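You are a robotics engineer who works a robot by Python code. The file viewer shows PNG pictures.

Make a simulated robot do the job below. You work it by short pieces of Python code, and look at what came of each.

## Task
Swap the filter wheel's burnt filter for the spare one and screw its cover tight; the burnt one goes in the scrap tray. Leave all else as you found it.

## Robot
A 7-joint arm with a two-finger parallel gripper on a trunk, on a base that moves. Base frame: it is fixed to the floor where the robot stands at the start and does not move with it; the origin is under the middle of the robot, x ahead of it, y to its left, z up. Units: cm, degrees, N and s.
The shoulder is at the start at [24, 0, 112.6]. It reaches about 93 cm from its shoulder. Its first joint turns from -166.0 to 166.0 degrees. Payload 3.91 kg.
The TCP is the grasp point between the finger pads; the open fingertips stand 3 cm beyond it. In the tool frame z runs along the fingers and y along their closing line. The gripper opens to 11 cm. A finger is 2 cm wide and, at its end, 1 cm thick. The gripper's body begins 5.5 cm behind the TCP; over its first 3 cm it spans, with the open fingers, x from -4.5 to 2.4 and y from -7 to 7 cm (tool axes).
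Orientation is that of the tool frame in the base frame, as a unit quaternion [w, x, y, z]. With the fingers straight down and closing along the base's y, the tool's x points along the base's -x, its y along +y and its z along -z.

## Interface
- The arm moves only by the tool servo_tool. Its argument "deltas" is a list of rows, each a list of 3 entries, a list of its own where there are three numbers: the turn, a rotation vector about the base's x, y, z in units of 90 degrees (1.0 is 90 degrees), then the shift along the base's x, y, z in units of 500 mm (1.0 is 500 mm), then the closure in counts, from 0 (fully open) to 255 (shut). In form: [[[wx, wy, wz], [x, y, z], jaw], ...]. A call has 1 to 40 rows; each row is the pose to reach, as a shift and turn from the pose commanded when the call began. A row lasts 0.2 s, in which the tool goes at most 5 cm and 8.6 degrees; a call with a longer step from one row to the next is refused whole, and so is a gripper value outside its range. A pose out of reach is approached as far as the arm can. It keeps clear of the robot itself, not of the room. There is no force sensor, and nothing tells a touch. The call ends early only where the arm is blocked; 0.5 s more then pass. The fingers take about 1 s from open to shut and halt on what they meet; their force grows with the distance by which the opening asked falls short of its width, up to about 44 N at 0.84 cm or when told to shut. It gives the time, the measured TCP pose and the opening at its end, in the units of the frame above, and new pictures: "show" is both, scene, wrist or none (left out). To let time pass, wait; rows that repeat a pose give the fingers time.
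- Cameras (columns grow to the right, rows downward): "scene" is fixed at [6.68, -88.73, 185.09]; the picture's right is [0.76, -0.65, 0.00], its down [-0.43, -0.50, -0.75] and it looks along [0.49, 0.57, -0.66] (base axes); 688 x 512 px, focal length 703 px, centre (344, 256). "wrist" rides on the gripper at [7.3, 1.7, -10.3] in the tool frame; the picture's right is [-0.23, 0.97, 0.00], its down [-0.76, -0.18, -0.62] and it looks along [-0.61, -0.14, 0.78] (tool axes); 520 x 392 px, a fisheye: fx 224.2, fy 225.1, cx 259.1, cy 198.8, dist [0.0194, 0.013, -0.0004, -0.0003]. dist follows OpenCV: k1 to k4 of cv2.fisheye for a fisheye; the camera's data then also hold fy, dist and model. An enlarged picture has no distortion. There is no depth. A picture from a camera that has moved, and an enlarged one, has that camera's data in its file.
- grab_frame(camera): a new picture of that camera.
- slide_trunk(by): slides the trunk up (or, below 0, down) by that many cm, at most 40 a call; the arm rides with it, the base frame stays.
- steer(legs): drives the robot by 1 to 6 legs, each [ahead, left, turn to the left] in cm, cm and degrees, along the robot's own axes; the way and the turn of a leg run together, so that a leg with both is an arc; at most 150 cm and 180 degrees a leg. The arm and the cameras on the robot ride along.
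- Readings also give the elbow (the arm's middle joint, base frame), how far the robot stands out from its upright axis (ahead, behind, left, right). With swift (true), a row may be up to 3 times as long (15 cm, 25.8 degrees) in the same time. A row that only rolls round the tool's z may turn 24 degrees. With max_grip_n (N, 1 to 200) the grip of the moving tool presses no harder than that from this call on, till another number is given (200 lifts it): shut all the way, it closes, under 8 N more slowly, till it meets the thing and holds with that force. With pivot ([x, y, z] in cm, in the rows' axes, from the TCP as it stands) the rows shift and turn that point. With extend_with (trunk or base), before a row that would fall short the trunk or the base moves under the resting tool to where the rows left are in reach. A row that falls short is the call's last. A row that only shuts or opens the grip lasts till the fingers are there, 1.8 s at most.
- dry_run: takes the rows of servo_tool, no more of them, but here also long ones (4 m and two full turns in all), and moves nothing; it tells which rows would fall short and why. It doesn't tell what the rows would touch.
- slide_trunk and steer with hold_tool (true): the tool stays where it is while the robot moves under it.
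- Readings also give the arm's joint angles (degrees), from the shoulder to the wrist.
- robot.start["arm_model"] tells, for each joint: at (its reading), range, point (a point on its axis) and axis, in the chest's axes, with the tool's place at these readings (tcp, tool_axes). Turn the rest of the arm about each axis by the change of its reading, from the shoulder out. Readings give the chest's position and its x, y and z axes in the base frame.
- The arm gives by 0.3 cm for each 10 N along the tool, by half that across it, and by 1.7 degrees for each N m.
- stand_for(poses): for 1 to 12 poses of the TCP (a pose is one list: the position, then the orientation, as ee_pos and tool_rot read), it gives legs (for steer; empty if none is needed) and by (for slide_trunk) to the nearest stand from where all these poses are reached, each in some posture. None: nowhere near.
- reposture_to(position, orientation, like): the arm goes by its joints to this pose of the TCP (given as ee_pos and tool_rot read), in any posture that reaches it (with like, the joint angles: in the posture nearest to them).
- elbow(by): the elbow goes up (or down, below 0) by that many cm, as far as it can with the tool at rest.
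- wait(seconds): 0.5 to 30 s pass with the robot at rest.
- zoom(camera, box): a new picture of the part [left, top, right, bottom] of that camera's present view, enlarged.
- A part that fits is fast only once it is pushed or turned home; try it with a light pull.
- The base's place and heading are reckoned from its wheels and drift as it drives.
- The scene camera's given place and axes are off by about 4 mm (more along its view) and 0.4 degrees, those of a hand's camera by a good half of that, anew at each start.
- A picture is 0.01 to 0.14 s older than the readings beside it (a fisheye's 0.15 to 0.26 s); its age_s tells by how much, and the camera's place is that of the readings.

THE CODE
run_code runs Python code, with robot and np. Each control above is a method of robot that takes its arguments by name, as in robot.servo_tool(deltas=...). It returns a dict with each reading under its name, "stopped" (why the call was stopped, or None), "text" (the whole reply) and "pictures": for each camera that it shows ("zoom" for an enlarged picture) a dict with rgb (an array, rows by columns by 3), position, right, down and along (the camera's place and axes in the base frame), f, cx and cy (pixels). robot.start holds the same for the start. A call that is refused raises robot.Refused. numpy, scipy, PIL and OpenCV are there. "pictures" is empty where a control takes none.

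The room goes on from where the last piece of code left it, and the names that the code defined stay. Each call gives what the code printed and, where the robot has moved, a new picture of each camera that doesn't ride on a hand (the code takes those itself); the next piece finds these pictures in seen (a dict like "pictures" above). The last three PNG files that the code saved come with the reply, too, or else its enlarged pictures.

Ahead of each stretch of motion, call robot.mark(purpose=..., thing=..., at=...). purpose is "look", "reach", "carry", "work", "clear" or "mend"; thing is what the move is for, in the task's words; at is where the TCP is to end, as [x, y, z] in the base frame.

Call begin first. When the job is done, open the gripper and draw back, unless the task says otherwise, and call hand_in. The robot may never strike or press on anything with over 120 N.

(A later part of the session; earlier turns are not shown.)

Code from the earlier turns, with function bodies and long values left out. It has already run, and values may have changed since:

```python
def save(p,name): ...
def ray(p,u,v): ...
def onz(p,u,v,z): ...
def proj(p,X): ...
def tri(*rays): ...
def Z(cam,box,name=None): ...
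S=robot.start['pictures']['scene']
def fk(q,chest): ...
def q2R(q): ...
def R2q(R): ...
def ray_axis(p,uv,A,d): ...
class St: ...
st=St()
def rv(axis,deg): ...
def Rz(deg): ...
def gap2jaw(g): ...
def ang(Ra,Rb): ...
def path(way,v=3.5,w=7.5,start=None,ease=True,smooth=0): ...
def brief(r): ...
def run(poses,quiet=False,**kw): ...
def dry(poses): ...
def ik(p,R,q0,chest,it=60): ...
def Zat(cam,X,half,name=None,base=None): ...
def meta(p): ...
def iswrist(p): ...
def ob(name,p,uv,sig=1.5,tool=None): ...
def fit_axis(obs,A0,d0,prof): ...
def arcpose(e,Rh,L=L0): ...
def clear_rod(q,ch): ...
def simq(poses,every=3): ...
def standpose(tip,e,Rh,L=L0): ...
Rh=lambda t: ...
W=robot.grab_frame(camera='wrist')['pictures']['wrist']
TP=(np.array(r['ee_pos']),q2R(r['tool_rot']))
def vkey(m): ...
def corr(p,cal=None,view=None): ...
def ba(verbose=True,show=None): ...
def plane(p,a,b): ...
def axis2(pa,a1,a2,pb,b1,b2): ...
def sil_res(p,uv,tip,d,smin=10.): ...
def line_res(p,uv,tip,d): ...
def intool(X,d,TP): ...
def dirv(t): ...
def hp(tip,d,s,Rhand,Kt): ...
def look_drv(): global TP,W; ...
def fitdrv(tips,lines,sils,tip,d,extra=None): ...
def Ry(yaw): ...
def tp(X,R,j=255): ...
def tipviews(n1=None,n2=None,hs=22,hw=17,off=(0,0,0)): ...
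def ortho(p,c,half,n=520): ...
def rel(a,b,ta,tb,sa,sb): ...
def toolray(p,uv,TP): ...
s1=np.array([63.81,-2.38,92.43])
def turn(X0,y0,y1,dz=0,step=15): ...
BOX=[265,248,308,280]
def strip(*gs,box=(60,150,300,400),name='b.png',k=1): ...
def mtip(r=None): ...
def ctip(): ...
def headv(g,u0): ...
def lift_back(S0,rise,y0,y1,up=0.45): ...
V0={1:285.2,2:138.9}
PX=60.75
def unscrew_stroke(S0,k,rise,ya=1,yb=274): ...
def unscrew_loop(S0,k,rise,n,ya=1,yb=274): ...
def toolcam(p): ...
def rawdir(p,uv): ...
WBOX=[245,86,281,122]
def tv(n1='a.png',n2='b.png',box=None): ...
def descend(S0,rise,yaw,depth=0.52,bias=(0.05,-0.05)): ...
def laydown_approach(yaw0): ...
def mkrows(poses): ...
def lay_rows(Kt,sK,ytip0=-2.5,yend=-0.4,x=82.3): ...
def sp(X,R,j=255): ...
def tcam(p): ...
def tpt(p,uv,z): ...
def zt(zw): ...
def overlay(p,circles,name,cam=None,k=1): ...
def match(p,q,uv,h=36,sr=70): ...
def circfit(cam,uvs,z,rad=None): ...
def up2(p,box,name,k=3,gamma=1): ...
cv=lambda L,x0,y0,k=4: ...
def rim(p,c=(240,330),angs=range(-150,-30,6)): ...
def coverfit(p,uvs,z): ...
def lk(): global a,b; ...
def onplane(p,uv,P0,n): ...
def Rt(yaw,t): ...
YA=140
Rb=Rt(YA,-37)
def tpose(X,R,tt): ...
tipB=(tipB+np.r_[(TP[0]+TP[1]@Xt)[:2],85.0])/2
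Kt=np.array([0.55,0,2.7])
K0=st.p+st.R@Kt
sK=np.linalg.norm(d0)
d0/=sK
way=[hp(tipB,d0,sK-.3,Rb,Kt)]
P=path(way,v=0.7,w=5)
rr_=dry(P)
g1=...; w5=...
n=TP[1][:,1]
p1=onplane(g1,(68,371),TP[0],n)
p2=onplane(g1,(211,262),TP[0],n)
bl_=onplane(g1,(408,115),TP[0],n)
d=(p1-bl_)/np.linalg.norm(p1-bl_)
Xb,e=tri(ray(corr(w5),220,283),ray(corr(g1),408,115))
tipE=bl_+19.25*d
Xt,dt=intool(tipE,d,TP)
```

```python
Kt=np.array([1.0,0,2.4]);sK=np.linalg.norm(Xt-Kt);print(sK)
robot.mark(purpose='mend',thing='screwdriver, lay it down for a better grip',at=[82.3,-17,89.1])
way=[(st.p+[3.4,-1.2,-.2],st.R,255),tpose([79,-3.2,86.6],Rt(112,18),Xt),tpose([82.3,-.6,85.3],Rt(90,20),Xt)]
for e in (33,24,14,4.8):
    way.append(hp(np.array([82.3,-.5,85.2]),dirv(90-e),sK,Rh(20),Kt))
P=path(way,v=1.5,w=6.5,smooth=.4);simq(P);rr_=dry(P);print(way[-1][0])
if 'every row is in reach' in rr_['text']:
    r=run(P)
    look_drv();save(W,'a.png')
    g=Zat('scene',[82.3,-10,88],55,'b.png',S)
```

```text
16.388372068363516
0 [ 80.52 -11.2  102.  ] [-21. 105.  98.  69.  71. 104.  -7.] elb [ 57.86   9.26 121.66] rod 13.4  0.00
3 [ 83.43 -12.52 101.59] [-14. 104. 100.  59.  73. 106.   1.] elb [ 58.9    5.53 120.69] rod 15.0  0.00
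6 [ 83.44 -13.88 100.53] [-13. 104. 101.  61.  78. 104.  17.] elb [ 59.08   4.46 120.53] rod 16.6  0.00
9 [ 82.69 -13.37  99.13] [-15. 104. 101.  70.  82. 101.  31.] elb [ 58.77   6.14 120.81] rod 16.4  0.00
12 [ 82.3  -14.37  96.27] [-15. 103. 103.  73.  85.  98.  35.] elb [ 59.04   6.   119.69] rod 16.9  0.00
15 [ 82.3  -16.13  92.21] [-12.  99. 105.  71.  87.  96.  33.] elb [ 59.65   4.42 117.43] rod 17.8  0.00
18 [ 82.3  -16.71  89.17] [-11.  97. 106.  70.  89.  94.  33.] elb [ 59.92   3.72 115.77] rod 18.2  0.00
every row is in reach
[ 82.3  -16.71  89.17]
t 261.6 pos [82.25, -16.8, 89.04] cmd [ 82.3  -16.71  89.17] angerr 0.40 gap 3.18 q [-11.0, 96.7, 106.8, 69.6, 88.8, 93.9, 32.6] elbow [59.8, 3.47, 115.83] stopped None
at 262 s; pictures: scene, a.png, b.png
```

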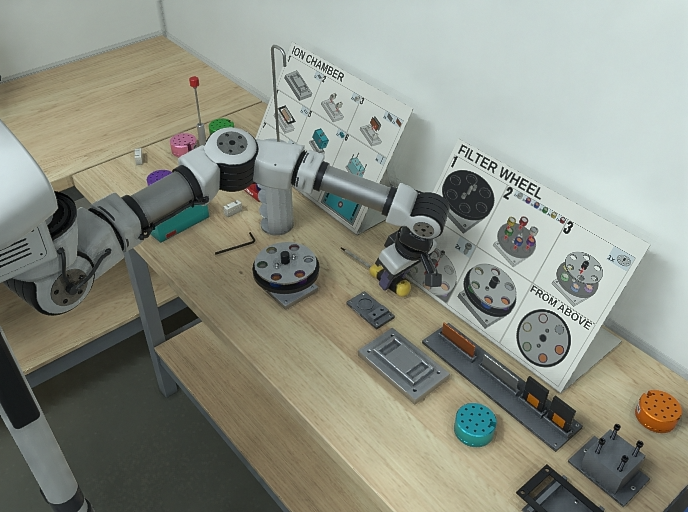

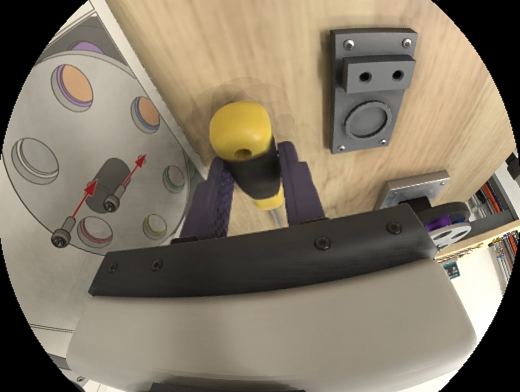

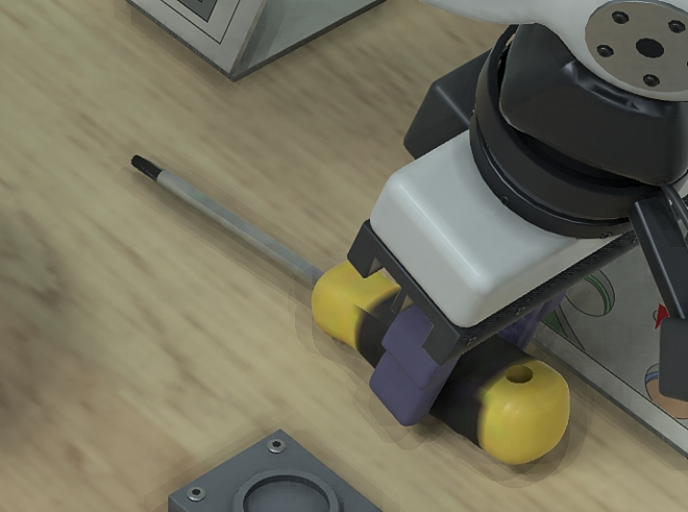

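```python
cg=corr(g);tipL=onz(cg,133,159,85.3);ballL=onz(cg,524,412,86.62);print(tipL,ballL,np.linalg.norm(tipL-ballL))
dL=tipL-ballL;dL/=np.linalg.norm(dL)
L0=18.1
C0=ballL+(19.25-L0)*dL;C0[0]=82.28
Rg=Rh(20);pg=C0-Rg[:,2]*(88.18-C0[2])/np.cos(np.radians(20));print(C0,pg)
jo=gap2jaw(4.1)
robot.mark(purpose='mend',thing='screwdriver, grip it nearer the butt',at=pg.tolist())
r=run([(st.p,st.R,jo),((st.p+pg)/2,Rg,jo),(pg,Rg,jo),(pg,Rg,jo),(pg,Rg,255)],max_grip_n=3)
look_drv();w=Z('wrist',[190,90,330,250],'a.png')
robot.mark(purpose='carry',thing='screwdriver, stand it up in the grip',at=[80.8,-15,104])
y0=tipL[1]
way=[standpose([82.3,y0,85.25],14,Rh(20),L0),standpose([82.2,y0-.2,85.2],26,Rh(20),L0),standpose([82,-2,85.2],38,Rh(20),L0),standpose([81.6,-4.3,85.2],50,Rh(18),L0),standpose([81.2,-6.8,85.2],62,Rh(14),L0)]
r=run(path(way,v=1.5))
look_drv()
w5=Z('wrist',[190,90,330,250],'b.png')
g1=Zat('scene',[81,-10.5,94],66,'c.png',S)
print(proj(corr(g1),[81.2,-6.8,85.1]))
```

```text
[82.08 -0.29 85.3 ] [ 82.62 -19.16  86.62] 18.927074992909287
[ 82.28 -18.01  86.54] [ 82.28 -18.61  88.18]
t 263.8 pos [82.27, -18.63, 88.29] cmd [ 82.28 -18.61  88.18] angerr 0.20 gap 3.36 q [-8.2, 95.5, 107.1, 67.2, 89.0, 93.7, 32.3] elbow [59.92, 1.84, 115.02] stopped None
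t 268.7 pos [81.25, -15.74, 102.98] cmd [ 81.2  -15.73 102.93] angerr 0.21 gap 1.28 q [-17.5, 106.9, 96.6, 74.2, 79.9, 100.0, 35.3] elbow [57.9, 6.92, 122.43] stopped None
[266.53 362.93]
at 269 s; pictures: scene, a.png, b.png, c.png
```

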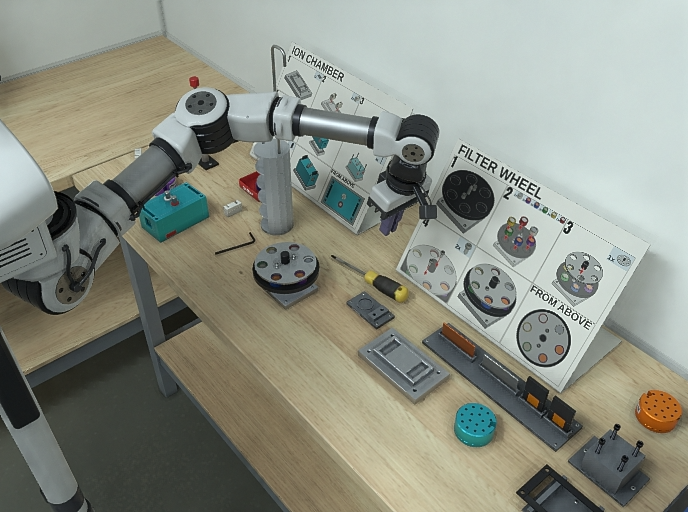

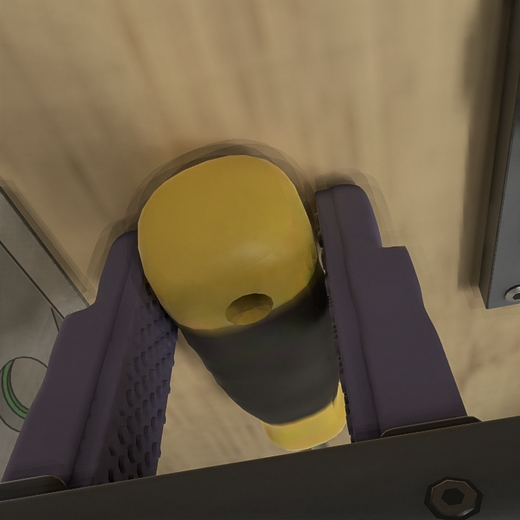

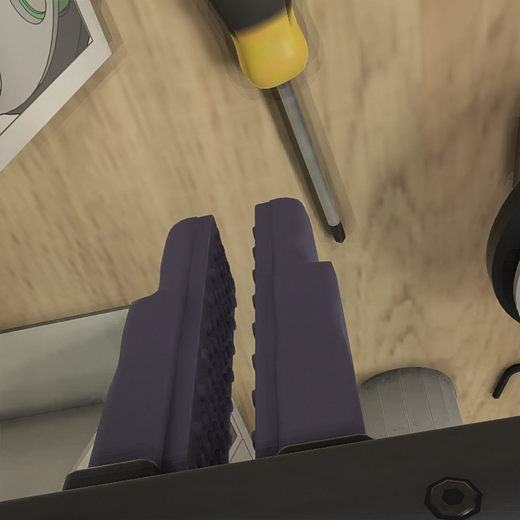

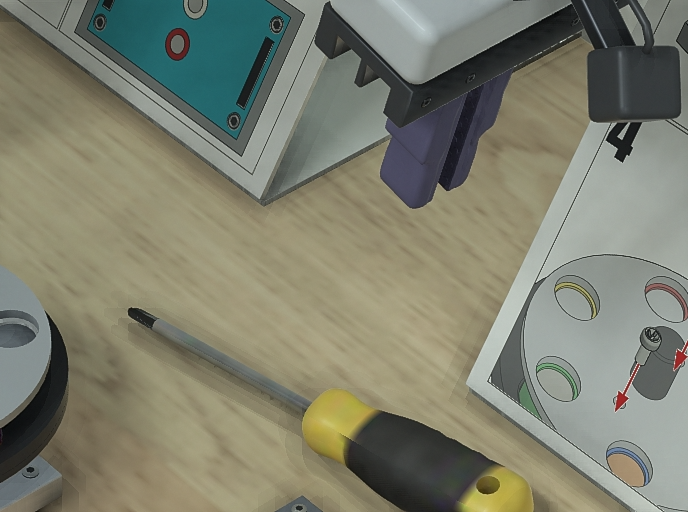

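```python
sC3=Z('scene',[325,245,415,312],'a.png')
wq=Zat('wrist',[80.5,-12,86.3],75,'b.png',W)
b=Z('scene',BOX,'c.png')
```

```text
at 269 s; pictures: a.png, b.png, c.png
```

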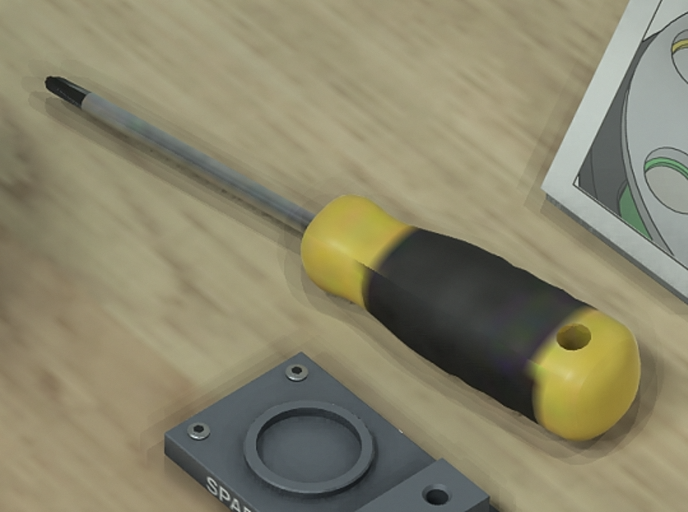

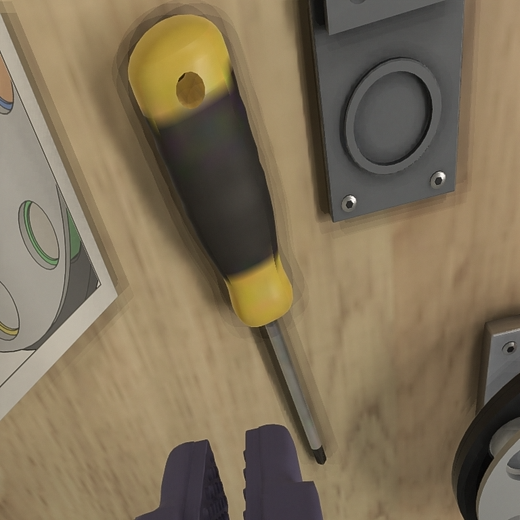

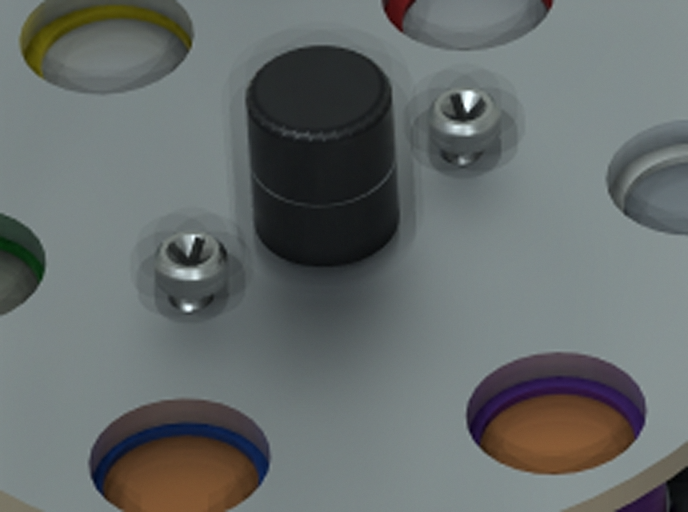

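```python
c3=corr(sC3);cw=corr(wq)
tipL,e=tri(ray(c3,46,81),ray(cw,322,462));print(tipL,e)
ballL,e=tri(ray(c3,582,375),ray(cw,180,70));print(ballL,e,np.linalg.norm(ballL-tipL))
ring,e=tri(ray(c3,309,447),ray(cw,393,116));print('ring',ring,e)
print('ring inner',np.linalg.norm(onz(c3,256,447,ring[2])-onz(c3,363,447,ring[2])),'wall',onz(c3,309,412,ring[2]),[onz(c3,309,423,ring[2]-h) for h in (.2,.3,.4)])
tb=tpt(wq,(180,70),1);o=tcam(wq)['position'];d_=TP[1]@(tb-o);o_=TP[0]+TP[1]@o;print('ball via mount',o_+d_*(86.65-o_[2])/d_[2])
dL=tipL-ballL;dL/=np.linalg.norm(dL);yawL=np.degrees(np.arctan2(-dL[0],dL[1]));print(dL,yawL)
Rg=Rz(yawL)@Rh(24)
C0=ballL+(19.25-17.9)*dL;C0[2]=86.58
pg=C0-Rg[:,2]*(88.15-C0[2])/np.cos(np.radians(24));print(C0,pg)
P=path([(pg-6*Rg[:,2],Rg,gap2jaw(5.0)),(pg,Rg,gap2jaw(4.8))],v=2.2,smooth=.6);simq(P)
print('camera',pg+Rg@np.array([8.3,2,-11.3]))
```

```text
[78.62 -1.14 85.52] [0.060766463800814366, 0.06076646380081678]
[ 80.92 -20.24  86.89] [0.013109210361478659, 0.01310921036146843] 19.283131291224908
ring [ 74.19 -17.13  86.2 ] [0.00821109537865329, 0.008211095378632112]
ring inner 2.77290188270973 wall [ 75.04 -16.16  86.2 ] [array([ 74.91, -16.32,  86.  ]), array([ 74.98, -16.25,  85.9 ]), array([ 75.05, -16.17,  85.8 ])]
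ball via mount [ 81.2  -20.05  86.65]
[-0.12  0.99 -0.07] 6.880917778339563
[ 80.76 -18.9   86.58] [ 80.84 -19.59  88.15]
0 [ 81.2  -16.14 102.32] [-17. 107.  97.  74.  80. 100.  34.] elb [ 58.27   6.6  122.39] rod 17.0  0.00
3 [ 81.16 -19.38  97.53] [ -9. 103. 102.  68.  83. 101.  29.] elb [ 59.44   2.05 119.86] rod 19.9  0.00
6 [ 81.06 -21.37  92.18] [ -3.  98. 107.  63.  85. 101.  26.] elb [ 59.96  -1.62 116.73] rod 22.3  0.00
9 [ 80.84 -19.59  88.15] [ -5.  96. 109.  65.  87.  97.  25.] elb [ 60.16  -0.08 114.97] rod 21.1  0.00
camera [ 80.32 -31.92  95.1 ]
at 269 s; pictures: none, as the robot has not moved
```

```python
pg=pg+[0.2,0.1,0]
robot.mark(purpose='mend',thing='screwdriver, pick it up again after it slipped',at=pg.tolist())
P=path([(pg-6*Rg[:,2],Rg,gap2jaw(5.2)),(pg,Rg,gap2jaw(4.9))],v=2.2,smooth=.6,start=(st.p,st.R,gap2jaw(3.0)))
r=run(P[:5],max_grip_n=200)
print(r['finger_gap'])
if r['finger_gap']>4.4:
    r=run(P[5:]+[(pg,Rg,255),(pg,Rg,255)],max_grip_n=35)
    look_drv();w=Z('wrist',[190,90,330,250],'a.png');g=Zat('scene',[80.3,-11,87],50,'b.png',S)
```

```text
t 270.6 pos [81.31, -20.46, 95.82] cmd [ 81.3  -20.49  95.78] angerr 0.30 gap 4.65 q [-5.7, 101.3, 104.3, 65.1, 83.8, 101.5, 28.4] elbow [59.55, 0.22, 118.52] stopped None
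4.65
t 273.6 pos [80.99, -19.56, 88.09] cmd [ 81.04 -19.49  88.15] angerr 0.18 gap 3.25 q [-5.2, 95.6, 108.6, 65.0, 87.1, 97.4, 25.4] elbow [60.12, -0.19, 114.85] stopped None
at 274 s; pictures: scene, a.png, b.png
```

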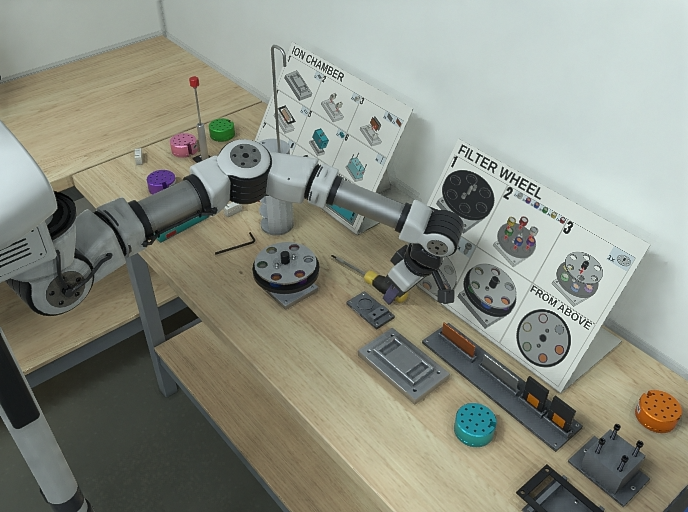

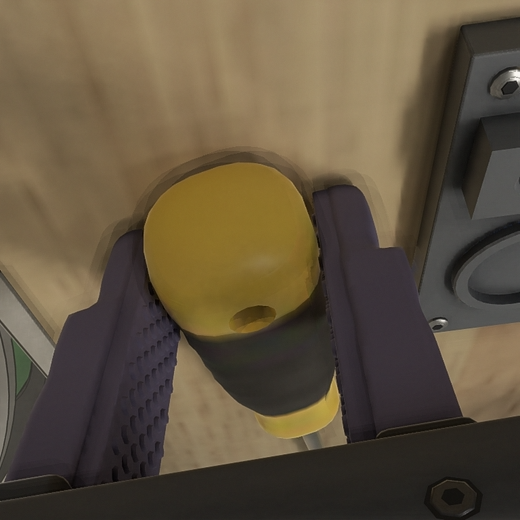

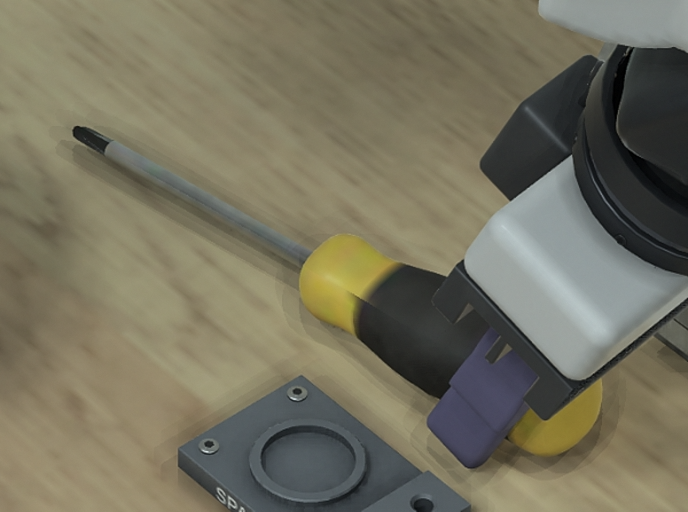

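```python
tipL=onz(corr(g),73,131,85.35);Xt=TP[1].T@(tipL-TP[0]);print(tipL,Xt)
Xt[1]=0
RING=np.array([74.3,-17.0,85.8]);uw=np.array([-0.766,0.643,0])
robot.mark(purpose='carry',thing='screwdriver, stand its tip in the empty ring to pivot it',at=(tpose(RING,Rt(140,-52),Xt)[0]).tolist())
way=[(st.p+[0,0,2.5],st.R,255),tpose([79,-4,88],Rt(102,6),Xt),tpose([78.3,-9.5,88.6],Rt(116,-20),Xt),tpose([75.5,-15.5,88.6],Rt(134,-44),Xt),tpose(RING+[0,0,1.5],Rt(140,-52),Xt)]
P=path(way,v=2.6,w=7.5,smooth=.5);simq(P);print(np.array([p+R@Xt for p,R,j in P]));rr_=dry(P)
```

```text
[78.82 -0.92 85.35] [-16.04  -0.02  10.12]
0 [ 81.04 -19.49  89.03] [ -5.  96. 108.  65.  87.  98.  25.] elb [ 60.11  -0.04 115.38] rod 21.0  0.00
3 [ 82.25 -20.42  95.3 ] [-12. 100.  99.  68.  81.  93.  24.] elb [ 59.61   3.9  117.97] rod 18.1  0.00
6 [ 83.06 -20.2  100.82] [-23. 100.  90.  77.  78.  82.  15.] elb [ 58.1   10.49 118.98] rod 13.9  0.00
9 [ 81.75 -19.52 104.78] [-35.  99.  84.  93.  82.  67.  -2.] elb [ 55.11  17.55 118.82] rod 13.1  0.00
12 [ 78.   -18.63 106.79] [-47.  99.  83. 114. 100.  51. -30.] elb [ 50.81  23.64 118.78] rod 16.9  0.00
14 [ 75.75 -18.22 106.17] [-51.  98.  84. 123. 115.  49. -46.] elb [ 49.32  25.47 117.7 ] rod 19.3  0.00
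[[ 78.8   -0.86  86.3 ]
 [ 78.85  -0.99  87.89]
 [ 78.83  -1.97  87.89]
 [ 78.92  -3.26  87.94]
 [ 78.78  -4.5   87.95]
 [ 78.45  -5.65  87.95]
 [ 78.27  -7.01  88.07]
 [ 78.25  -8.55  88.36]
 [ 77.85 -10.08  88.46]
 [ 76.99 -11.49  88.27]
 [ 76.29 -12.95  88.24]
 [ 75.77 -14.44  88.38]
 [ 75.2  -15.82  88.25]
 [ 74.58 -16.63  87.59]
 [ 74.3  -17.    87.3 ]]
every row is in reach
at 274 s; pictures: scene
```

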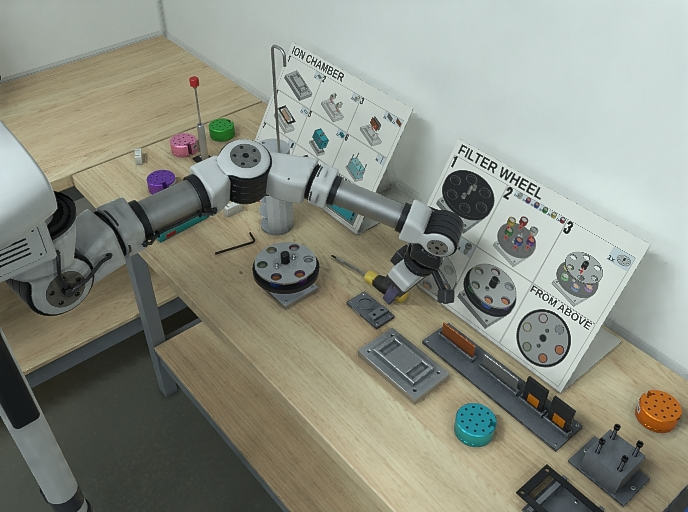

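```python
r=run(P[:3])
look_drv();g=Zat('scene',[80.3,-11,90],50,'c.png',S)
pt=proj(corr(g),TP[0]+TP[1]@Xt);print('tip expected',pt)
if r['finger_gap']>3.0:
    r=run(P[3:])
    look_drv()
    w5=Z('wrist',[190,60,330,250],'a.png')
    g1=Zat('scene',RING+[0,0,11.5],68,'b.png',S)
    print(proj(corr(g1),TP[0]+TP[1]@Xt))
```

```text
t 274.7 pos [81.56, -19.98, 93.11] cmd [ 81.68 -19.98  93.09] angerr 0.20 gap 3.25 q [-9.1, 98.8, 103.2, 67.4, 83.4, 96.1, 24.5] elbow [59.89, 2.07, 117.48] stopped None
tip expected [ 89.63 163.21]
t 277.6 pos [75.87, -18.17, 106.03] cmd [ 75.75 -18.22 106.17] angerr 0.37 gap 3.25 q [-50.7, 95.1, 82.8, 122.7, 114.5, 51.0, -43.4] elbow [49.47, 25.36, 116.37] stopped None
[323.18 435.54]
at 278 s; pictures: scene, c.png, a.png, b.png
```

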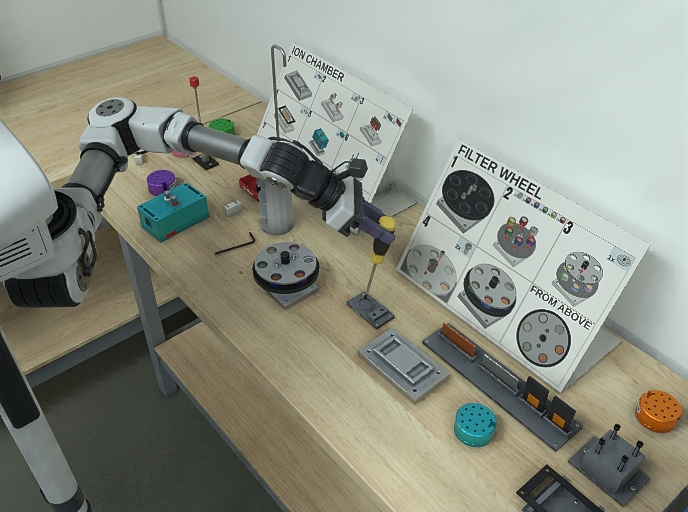

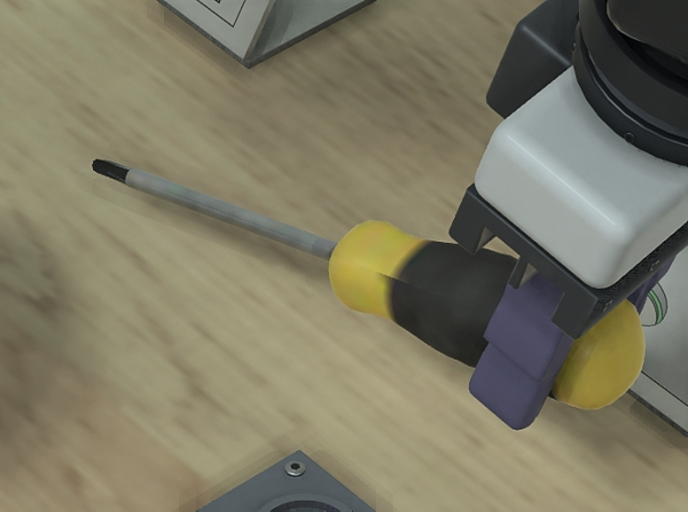

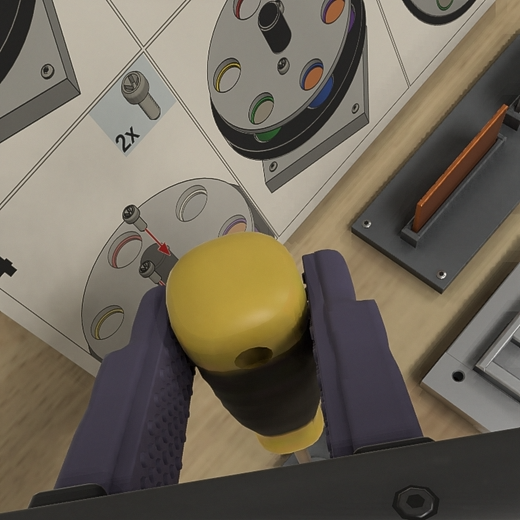

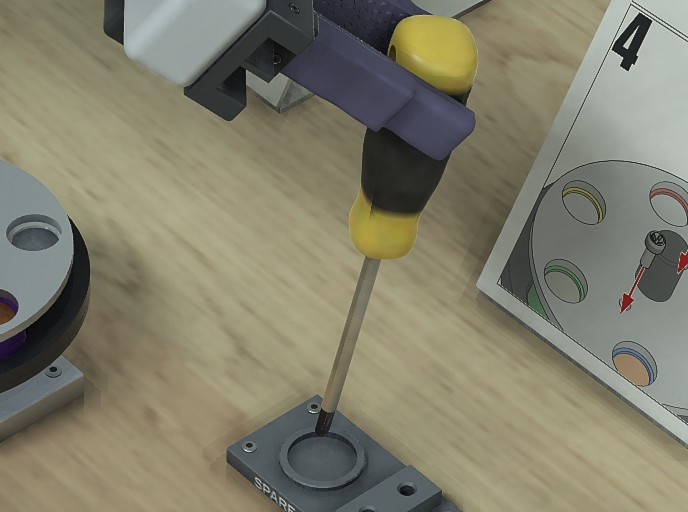

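```python
Xb,e=tri(ray(corr(w5),236,300),ray(corr(g1),433,56));bt=TP[1].T@(Xb-TP[0]);print('ball',bt,e,np.linalg.norm(bt-Xt))
dt=(Xt-bt);dt[1]=0;dt/=np.linalg.norm(dt);print('delta',np.degrees(np.arctan2(dt[0],dt[2])),'cross',Xt-dt*Xt[0]/dt[0],Xt[0]/dt[0])
Kt=Xt-dt*Xt[0]/dt[0];sK=Xt[0]/dt[0]
tipR=RING+1.1*uw
R0=Rt(140,-52);d0=R0@dt;print(d0)
way=[tpose(RING+.6*uw+[0,0,.4],R0,Xt),tpose(RING+.9*uw+[0,0,-.1],R0,Xt)]
r=run(path(way,v=.6),quiet=True)
def pivpose(f,push):
    d=d0*(1-f)+np.array([0,0,-1.])*f;d/=np.linalg.norm(d)
    return hp(tipR,d,sK-push,Rt(140,-52*(1-f)),Kt)
robot.mark(purpose='work',thing='screwdriver, bring it in line with the fingers',at=pivpose(1,1.2)[0].tolist())
way=[pivpose(0,.45)]+[pivpose(f,.45+.8*f) for f in (.125,.25,.375,.5)]
r=run([(st.p,st.R,255)]*2+path(way,v=.5,w=4.5),max_grip_n=12)
look_drv()
w5=Z('wrist',[190,60,330,250],'a.png')
g1=Zat('scene',RING+[0,0,11.5],68,'b.png',S)
print(proj(corr(g1),tipR))
```

```text
ball [1.06 0.27 0.98] [0.02495617629046565, 0.02495617629046557] 19.38726508838394
delta -61.860538536263704 cross [0.   0.   1.55] 18.184457198162463
[-0.13  0.11 -0.99]
t 281.6 pos [74.18, -16.79, 104.99] cmd [ 74.08 -16.81 104.46] angerr 0.80 gap 3.24 q [-44.0, 103.7, 82.8, 112.9, 88.7, 68.3, -32.6] elbow [51.62, 21.67, 121.61] stopped None
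[294.14 461.38]
at 282 s; pictures: scene, a.png, b.png
```

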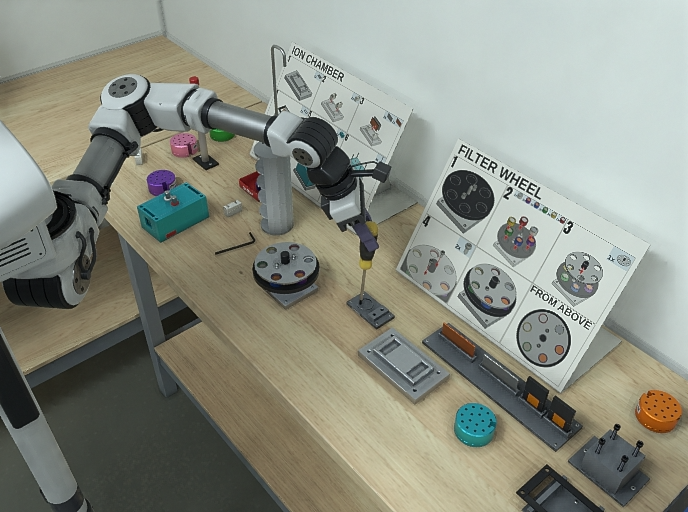

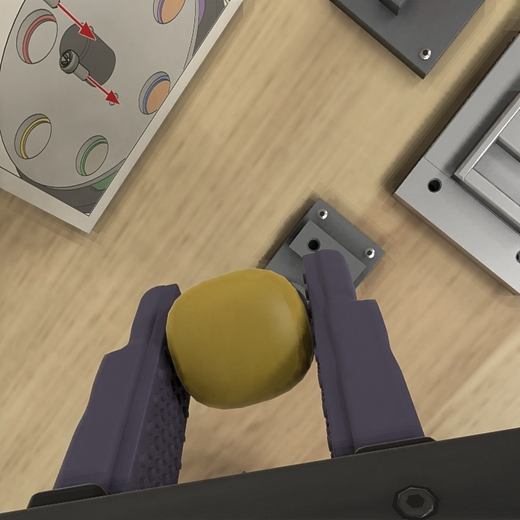

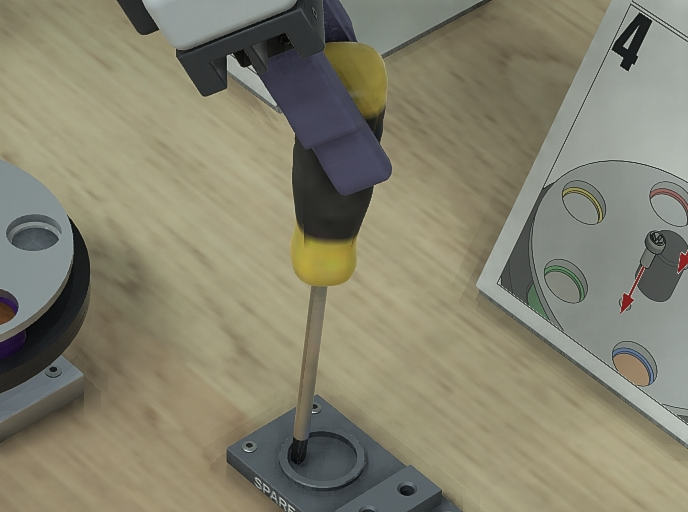

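```python
def drvstate(wball,stip,sshaft,ztip=85.8):
    tip=onz(corr(g1),*stip,ztip);tt=TP[1].T@(tip-TP[0])
    o,d=ray(tcam(w5),*wball)
    ts=np.linspace(5,20,1501);X=o+ts[:,None]*d
    sh=TP[1].T@(onplane(g1,sshaft,TP[0],TP[1][:,1])-TP[0])
    k=np.argmin(np.abs(np.linalg.norm(X-tt,axis=1)-19.35));bt=X[k]
    dd=(tt-bt)/np.linalg.norm(tt-bt)
    d2=tt-sh;d2[1]=0
    print('tip',tip,'tool',tt,'ball',bt,'delta',np.degrees(np.arctan2(dd[0],dd[2])),np.degrees(np.arctan2(d2[0],d2[2])),'cross',tt-dd*tt[0]/dd[0],tt[0]/dd[0])
    return tip,tt,dd
tip,tt,dd=drvstate((240,338),(297,463),(318.5,287))
Xb,e=tri(ray(corr(w5),240,338),ray(corr(g1),350,82));print(TP[1].T@(Xb-TP[0]),e)
```

```text
tip [ 73.48 -16.43  85.8 ] tool [-9.31  0.23 16.79] ball [0.58 0.02 0.17] delta -30.761937656337324 -30.62561969182818 cross [0.   0.03 1.15] 18.210942597788698
[0.66 0.26 0.19] [0.04601954338916733, 0.04601954338916911]
at 282 s; pictures: none, as the robot has not moved
```

```python
tipR=np.array([73.5,-16.4,85.8])
Kt=np.array([-0.1,0,1.3])
K0=st.p+st.R@Kt;d0=tipR-K0;sK=np.linalg.norm(d0);d0/=sK;print(sK,d0)
def piv2(f,push):
    d=d0*(1-f)+np.array([0,0,-1.])*f;d/=np.linalg.norm(d)
    return hp(tipR,d,sK-push,Rt(140,-26*(1-f)),Kt)
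way=[piv2(f,.4*f) for f in (.25,.5,.75,1)]
last=way[-1];way.append((np.r_[last[0][:2],85.8+16.85],last[1],255))
r=run(path(way,v=.5,w=4.5),max_grip_n=8)
look_drv()
w5=Z('wrist',[190,60,330,250],'a.png')
g1=Zat('scene',RING+[0,0,10.5],62,'b.png',S)
```

```text
17.488893470723788 [-0.05  0.04 -1.  ]
t 284.1 pos [73.57, -16.42, 103.15] cmd [ 73.58 -16.46 102.65] angerr 0.28 gap 3.19 q [-31.0, 107.1, 89.3, 96.0, 73.1, 89.1, -25.0] elbow [55.36, 14.67, 122.98] stopped None
at 284 s; pictures: scene, a.png, b.png
```

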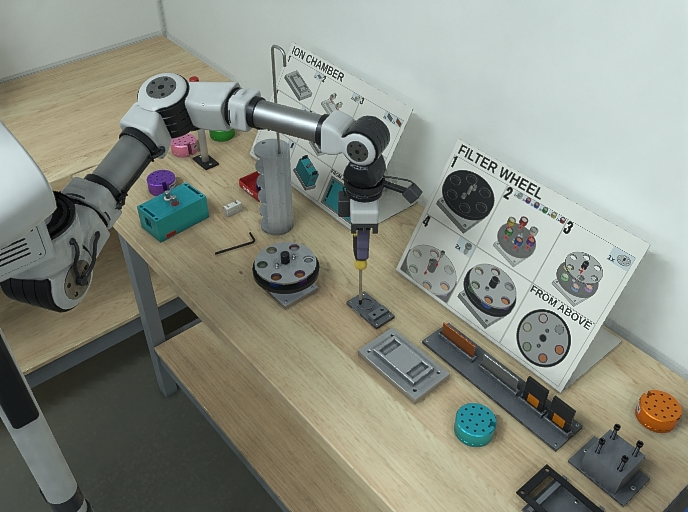

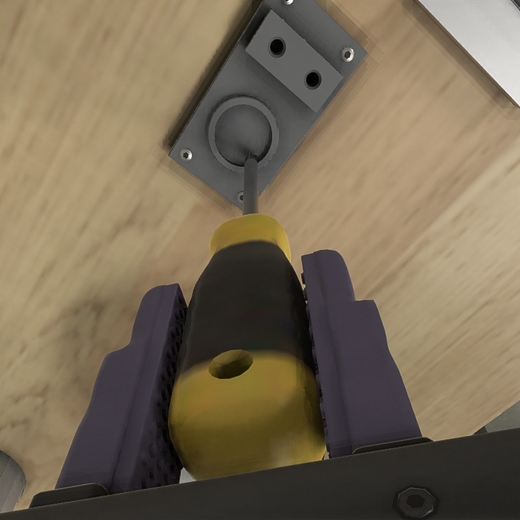

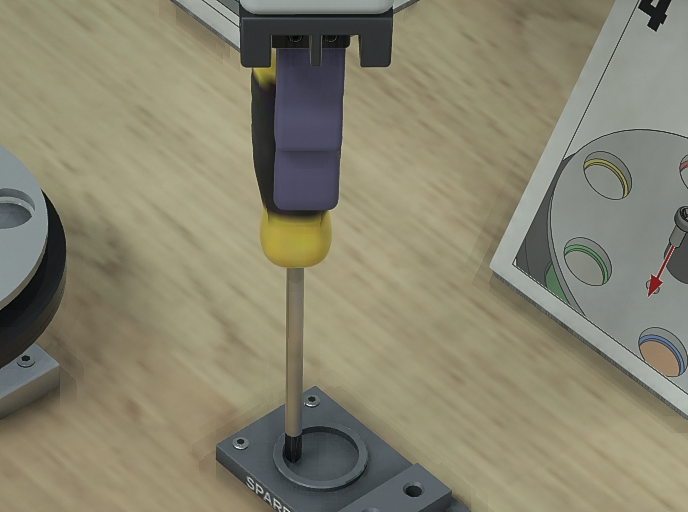

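```python
TIP=np.array([-0.15,0.0,17.35])
robot.mark(purpose='work',thing='near cover screw, set the screwdriver on it',at=tp(s1+[0,0,.33],Ry(270))[0].tolist())
c=st.p+[0,0,.35]
r=run([(c,st.R,255),(c,st.R,255),(c,st.R,255)],max_grip_n=200,quiet=True)
way=[(c+[0,0,2.5],st.R,255),tp([71,-13,93],Ry(180))]
r=run(path(way,v=2.6,w=8.2,smooth=.6))
look_drv();a=Z('wrist',WBOX,'a.png');b=Zat('scene',mtip()+[0,0,3],30,'b.png',S)
print(mtip(),proj(corr(b),mtip()))
```

```text
t 286.8 pos [71.21, -12.97, 110.38] cmd [ 71.15 -13.   110.35] angerr 0.23 gap 3.11 q [-37.9, 111.7, 81.3, 98.9, 67.1, 94.7, -63.5] elbow [52.46, 17.52, 127.09] stopped None
[ 71.06 -12.97  93.03] [312.76 357.35]
at 287 s; pictures: scene, a.png, b.png
```

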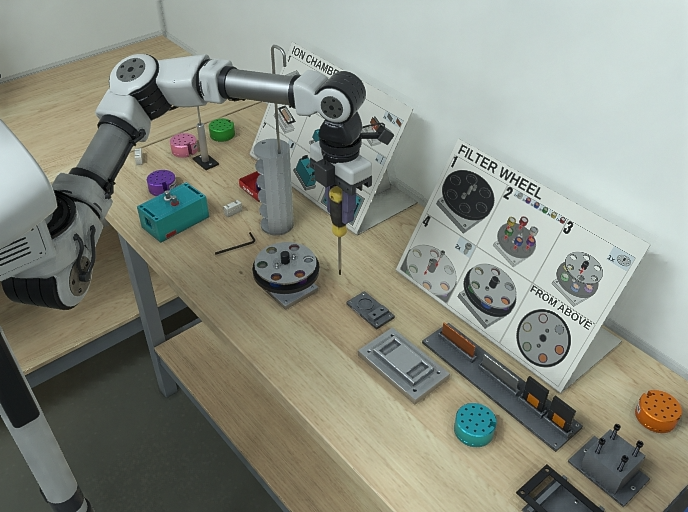

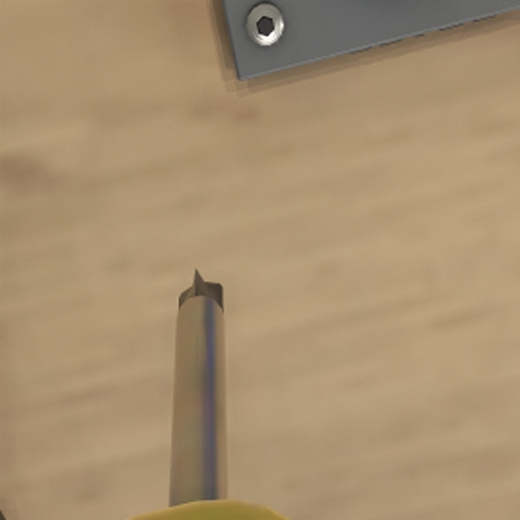

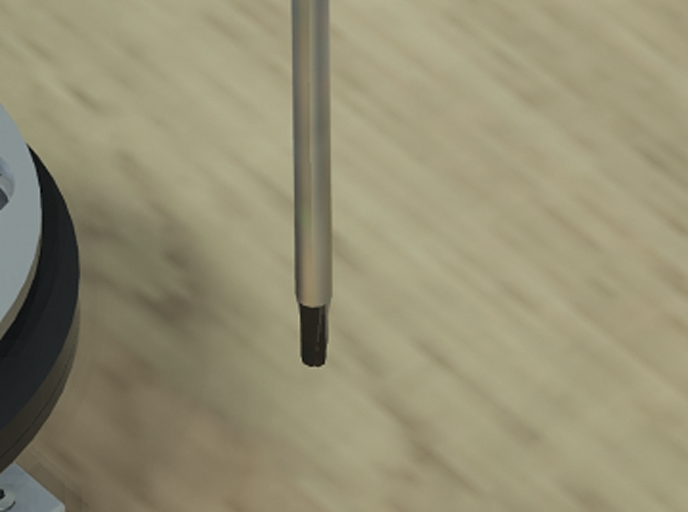

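```python
def tip_from(a,uva,b,uvb):
    o,d=ray(tcam(a),*uva);o2,d2=ray(corr(b),*uvb)
    X,e=tri((o,d),(TP[1].T@(o2-TP[0]),TP[1].T@d2));return X,e
X,e=tip_from(a,(201,286),b,(314,365));print(X,e, tpt(a,(201,286),17.4))
TIP=X.copy()
S1=np.array([63.84,-2.36,92.43])
way=[tp([66.5,-6.5,96],Ry(198)),tp([S1[0],S1[1]-.1,95.6],Ry(207)),tp(S1+[0,0,.33+.5],Ry(209))]
r=run(path(way,v=2.2,w=8,smooth=.5))
WBOX=[245,84,281,120]
a,b=tv()
```

```text
[-0.14 -0.01 17.53] [0.022997841558298298, 0.022997841558308245] [-0.12 -0.02 17.4 ]
t 289.1 pos [63.92, -2.2, 110.83] cmd [ 63.97  -2.3  110.79] angerr 0.29 gap 3.11 q [-60.5, 111.3, 73.1, 116.1, 63.4, 94.7, -89.1] elbow [43.23, 26.98, 126.81] stopped None
mtip [63.81 -2.32 93.3 ] err [-0.03  0.04  0.04]
at 289 s; pictures: scene, a.png, b.png
```

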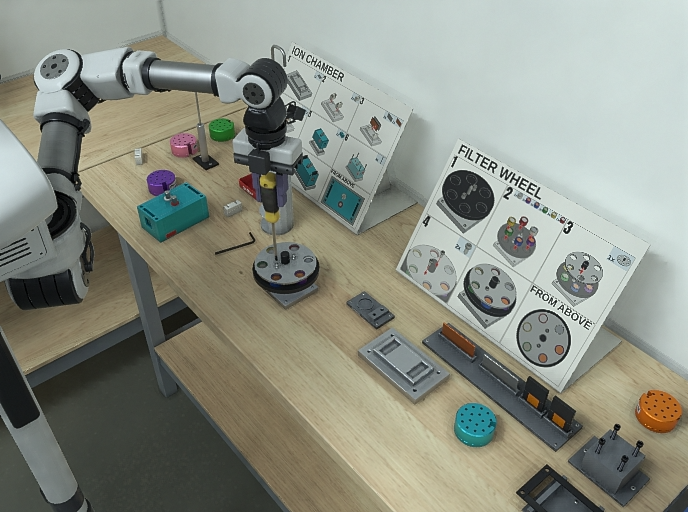

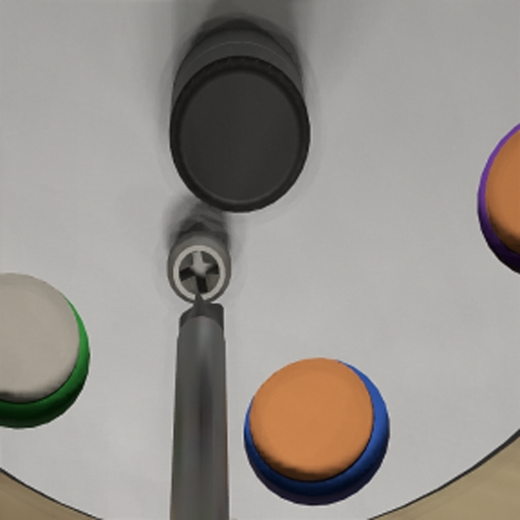

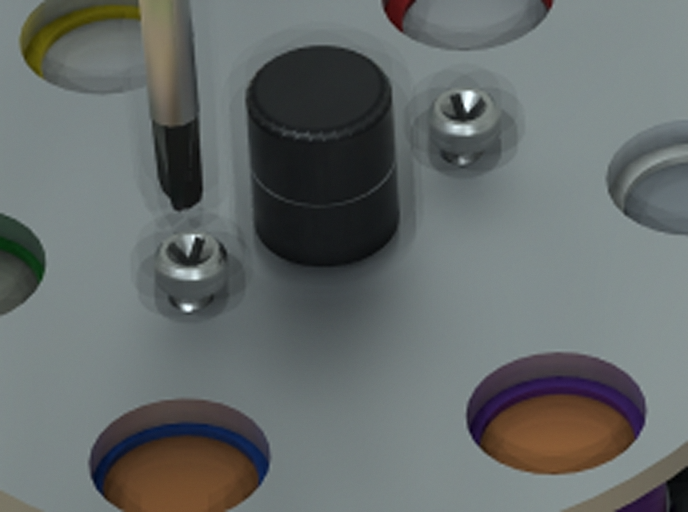

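```python
dl=rel(a,b,(202,311),(180,210),(198,271),(191,249))
aim=ctip()+dl;print(aim)
P=[tp(aim+[0,0,.3],st.R),tp(aim+[0,0,.12],st.R),tp(aim+[0,0,-.05],st.R),tp(aim+[0,0,-.2],st.R)]
r=run(P)
a,b=tv()
```

```text
tip [63.59 -2.44 93.51] [0.05 0.05] target [63.83 -2.3  92.63] [0.03 0.03] delta [ 0.24  0.15 -0.88]
[64.08 -2.21 92.38]
t 290.2 pos [64.13, -2.11, 110.02] cmd [ 64.21  -2.16 109.71] angerr 0.33 gap 3.11 q [-60.2, 109.9, 73.6, 116.4, 65.0, 94.6, -89.3] elbow [43.83, 27.17, 126.09] stopped None
mtip [64.09 -2.22 92.49] err [ 0.01 -0.    0.31]
at 290 s; pictures: scene, a.png, b.png
```

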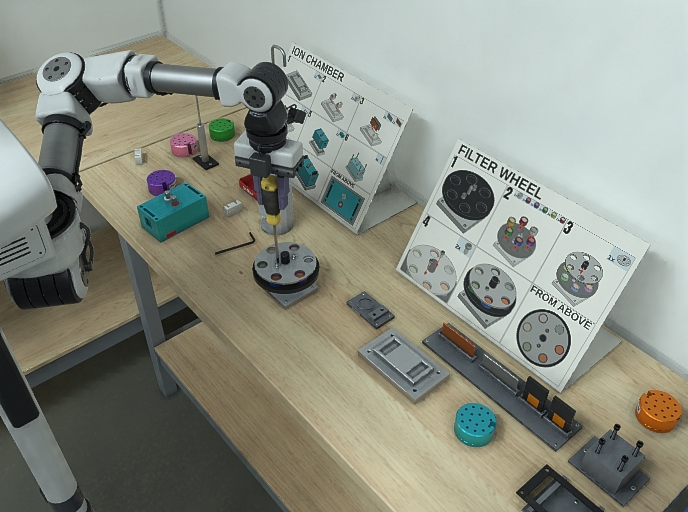

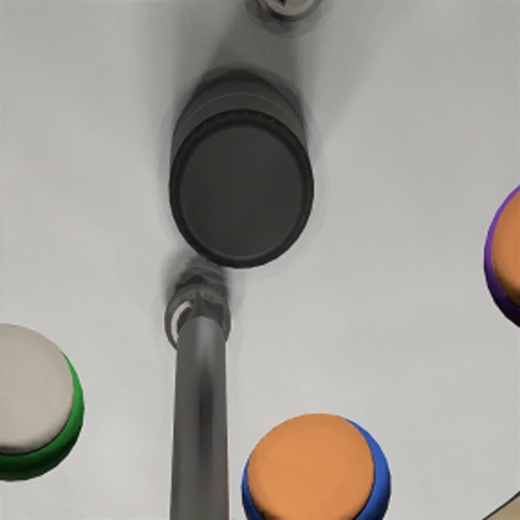

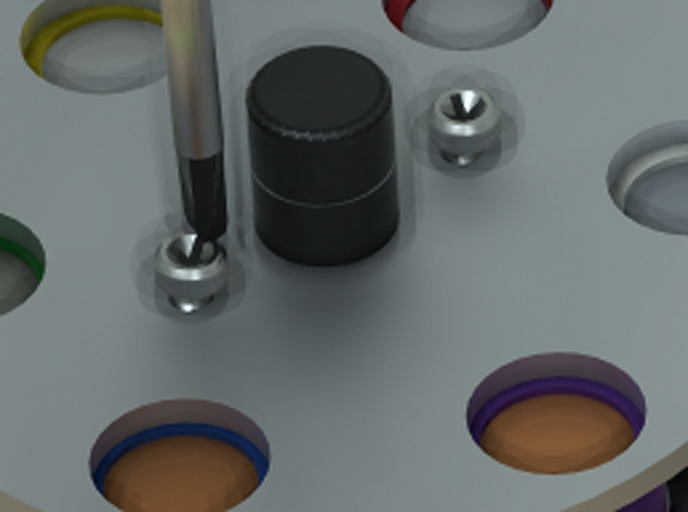

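```python
robot.mark(purpose='mend',thing='near cover screw, recentre the screwdriver on it',at=tp(S1+[0,0,.33],st.R)[0].tolist())
TIP=np.array([-0.12,-0.02,17.42])
c=ctip()
r=run([tp([c[0],c[1],92.95],st.R),tp([63.87,-2.36,92.95],st.R),tp([63.87,-2.36,92.9],st.R)])
a,b=tv()
```

```text
t 291.0 pos [63.93, -2.23, 110.4] cmd [ 63.98  -2.32 110.32] angerr 0.14 gap 3.11 q [-60.2, 110.2, 73.3, 116.5, 64.4, 94.9, -89.6] elbow [43.54, 27.27, 126.35] stopped None
mtip [63.82 -2.3  92.98] err [-0.05  0.06  0.08]
at 291 s; pictures: scene, a.png, b.png
```

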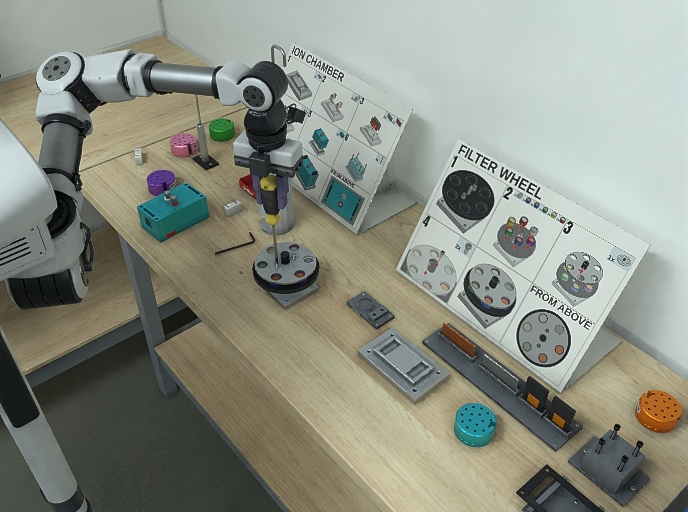

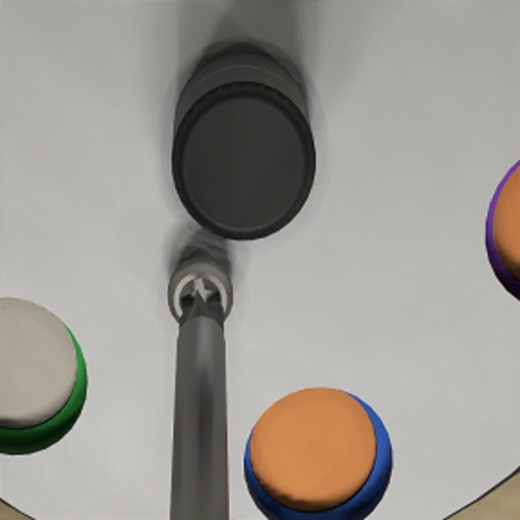

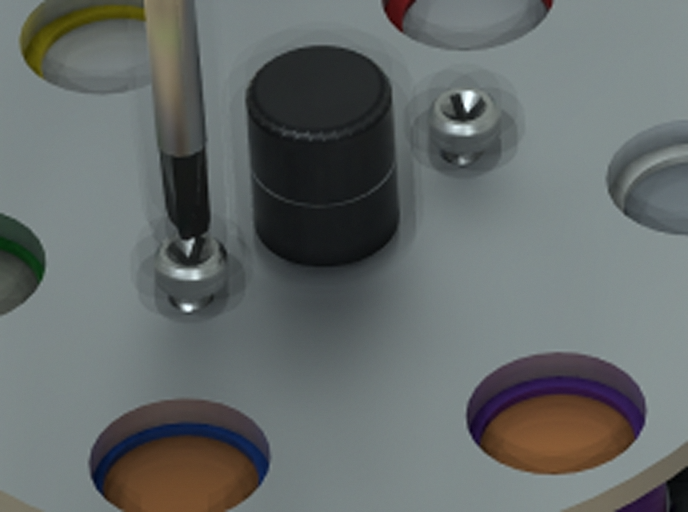

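```python
robot.mark(purpose='work',thing='near cover screw, screw it in',at=tp(S1,Ry(-35))[0].tolist())
A=np.array([63.89,-2.35,92.76])
r=run([tp(A+[.02,0,h],st.R) for h in (-.05,-.3,-.5)],quiet=True)
g0b=Z('scene',BOX)
r=run(turn(np.array([63.84,-2.34,92.76-.52]),209,-35,dz=-.055,step=14))
a,b=tv();print((V0[1]-headv(g0b,192)[0])/PX,(V0[1]-headv(b,192)[0])/PX,headv(b,192))
strip(g0b,b,box=(110,150,270,350),k=2,name='c.png')
```

```text
t 296.1 pos [63.86, -2.1, 109.72] cmd [ 63.75  -2.25 109.61] angerr 0.26 gap 3.11 q [-57.8, 102.0, 69.7, 117.6, 69.8, 101.6, 151.1] elbow [45.48, 27.85, 121.51] stopped None
mtip [64.02 -2.17 92.3 ] err [0.18 0.17 0.12]
0.32556125725247714 0.27125065778018004 (np.float64(268.72152253985405), np.int64(151), 0.8710494637489319)
at 296 s; pictures: scene, a.png, b.png, c.png
```

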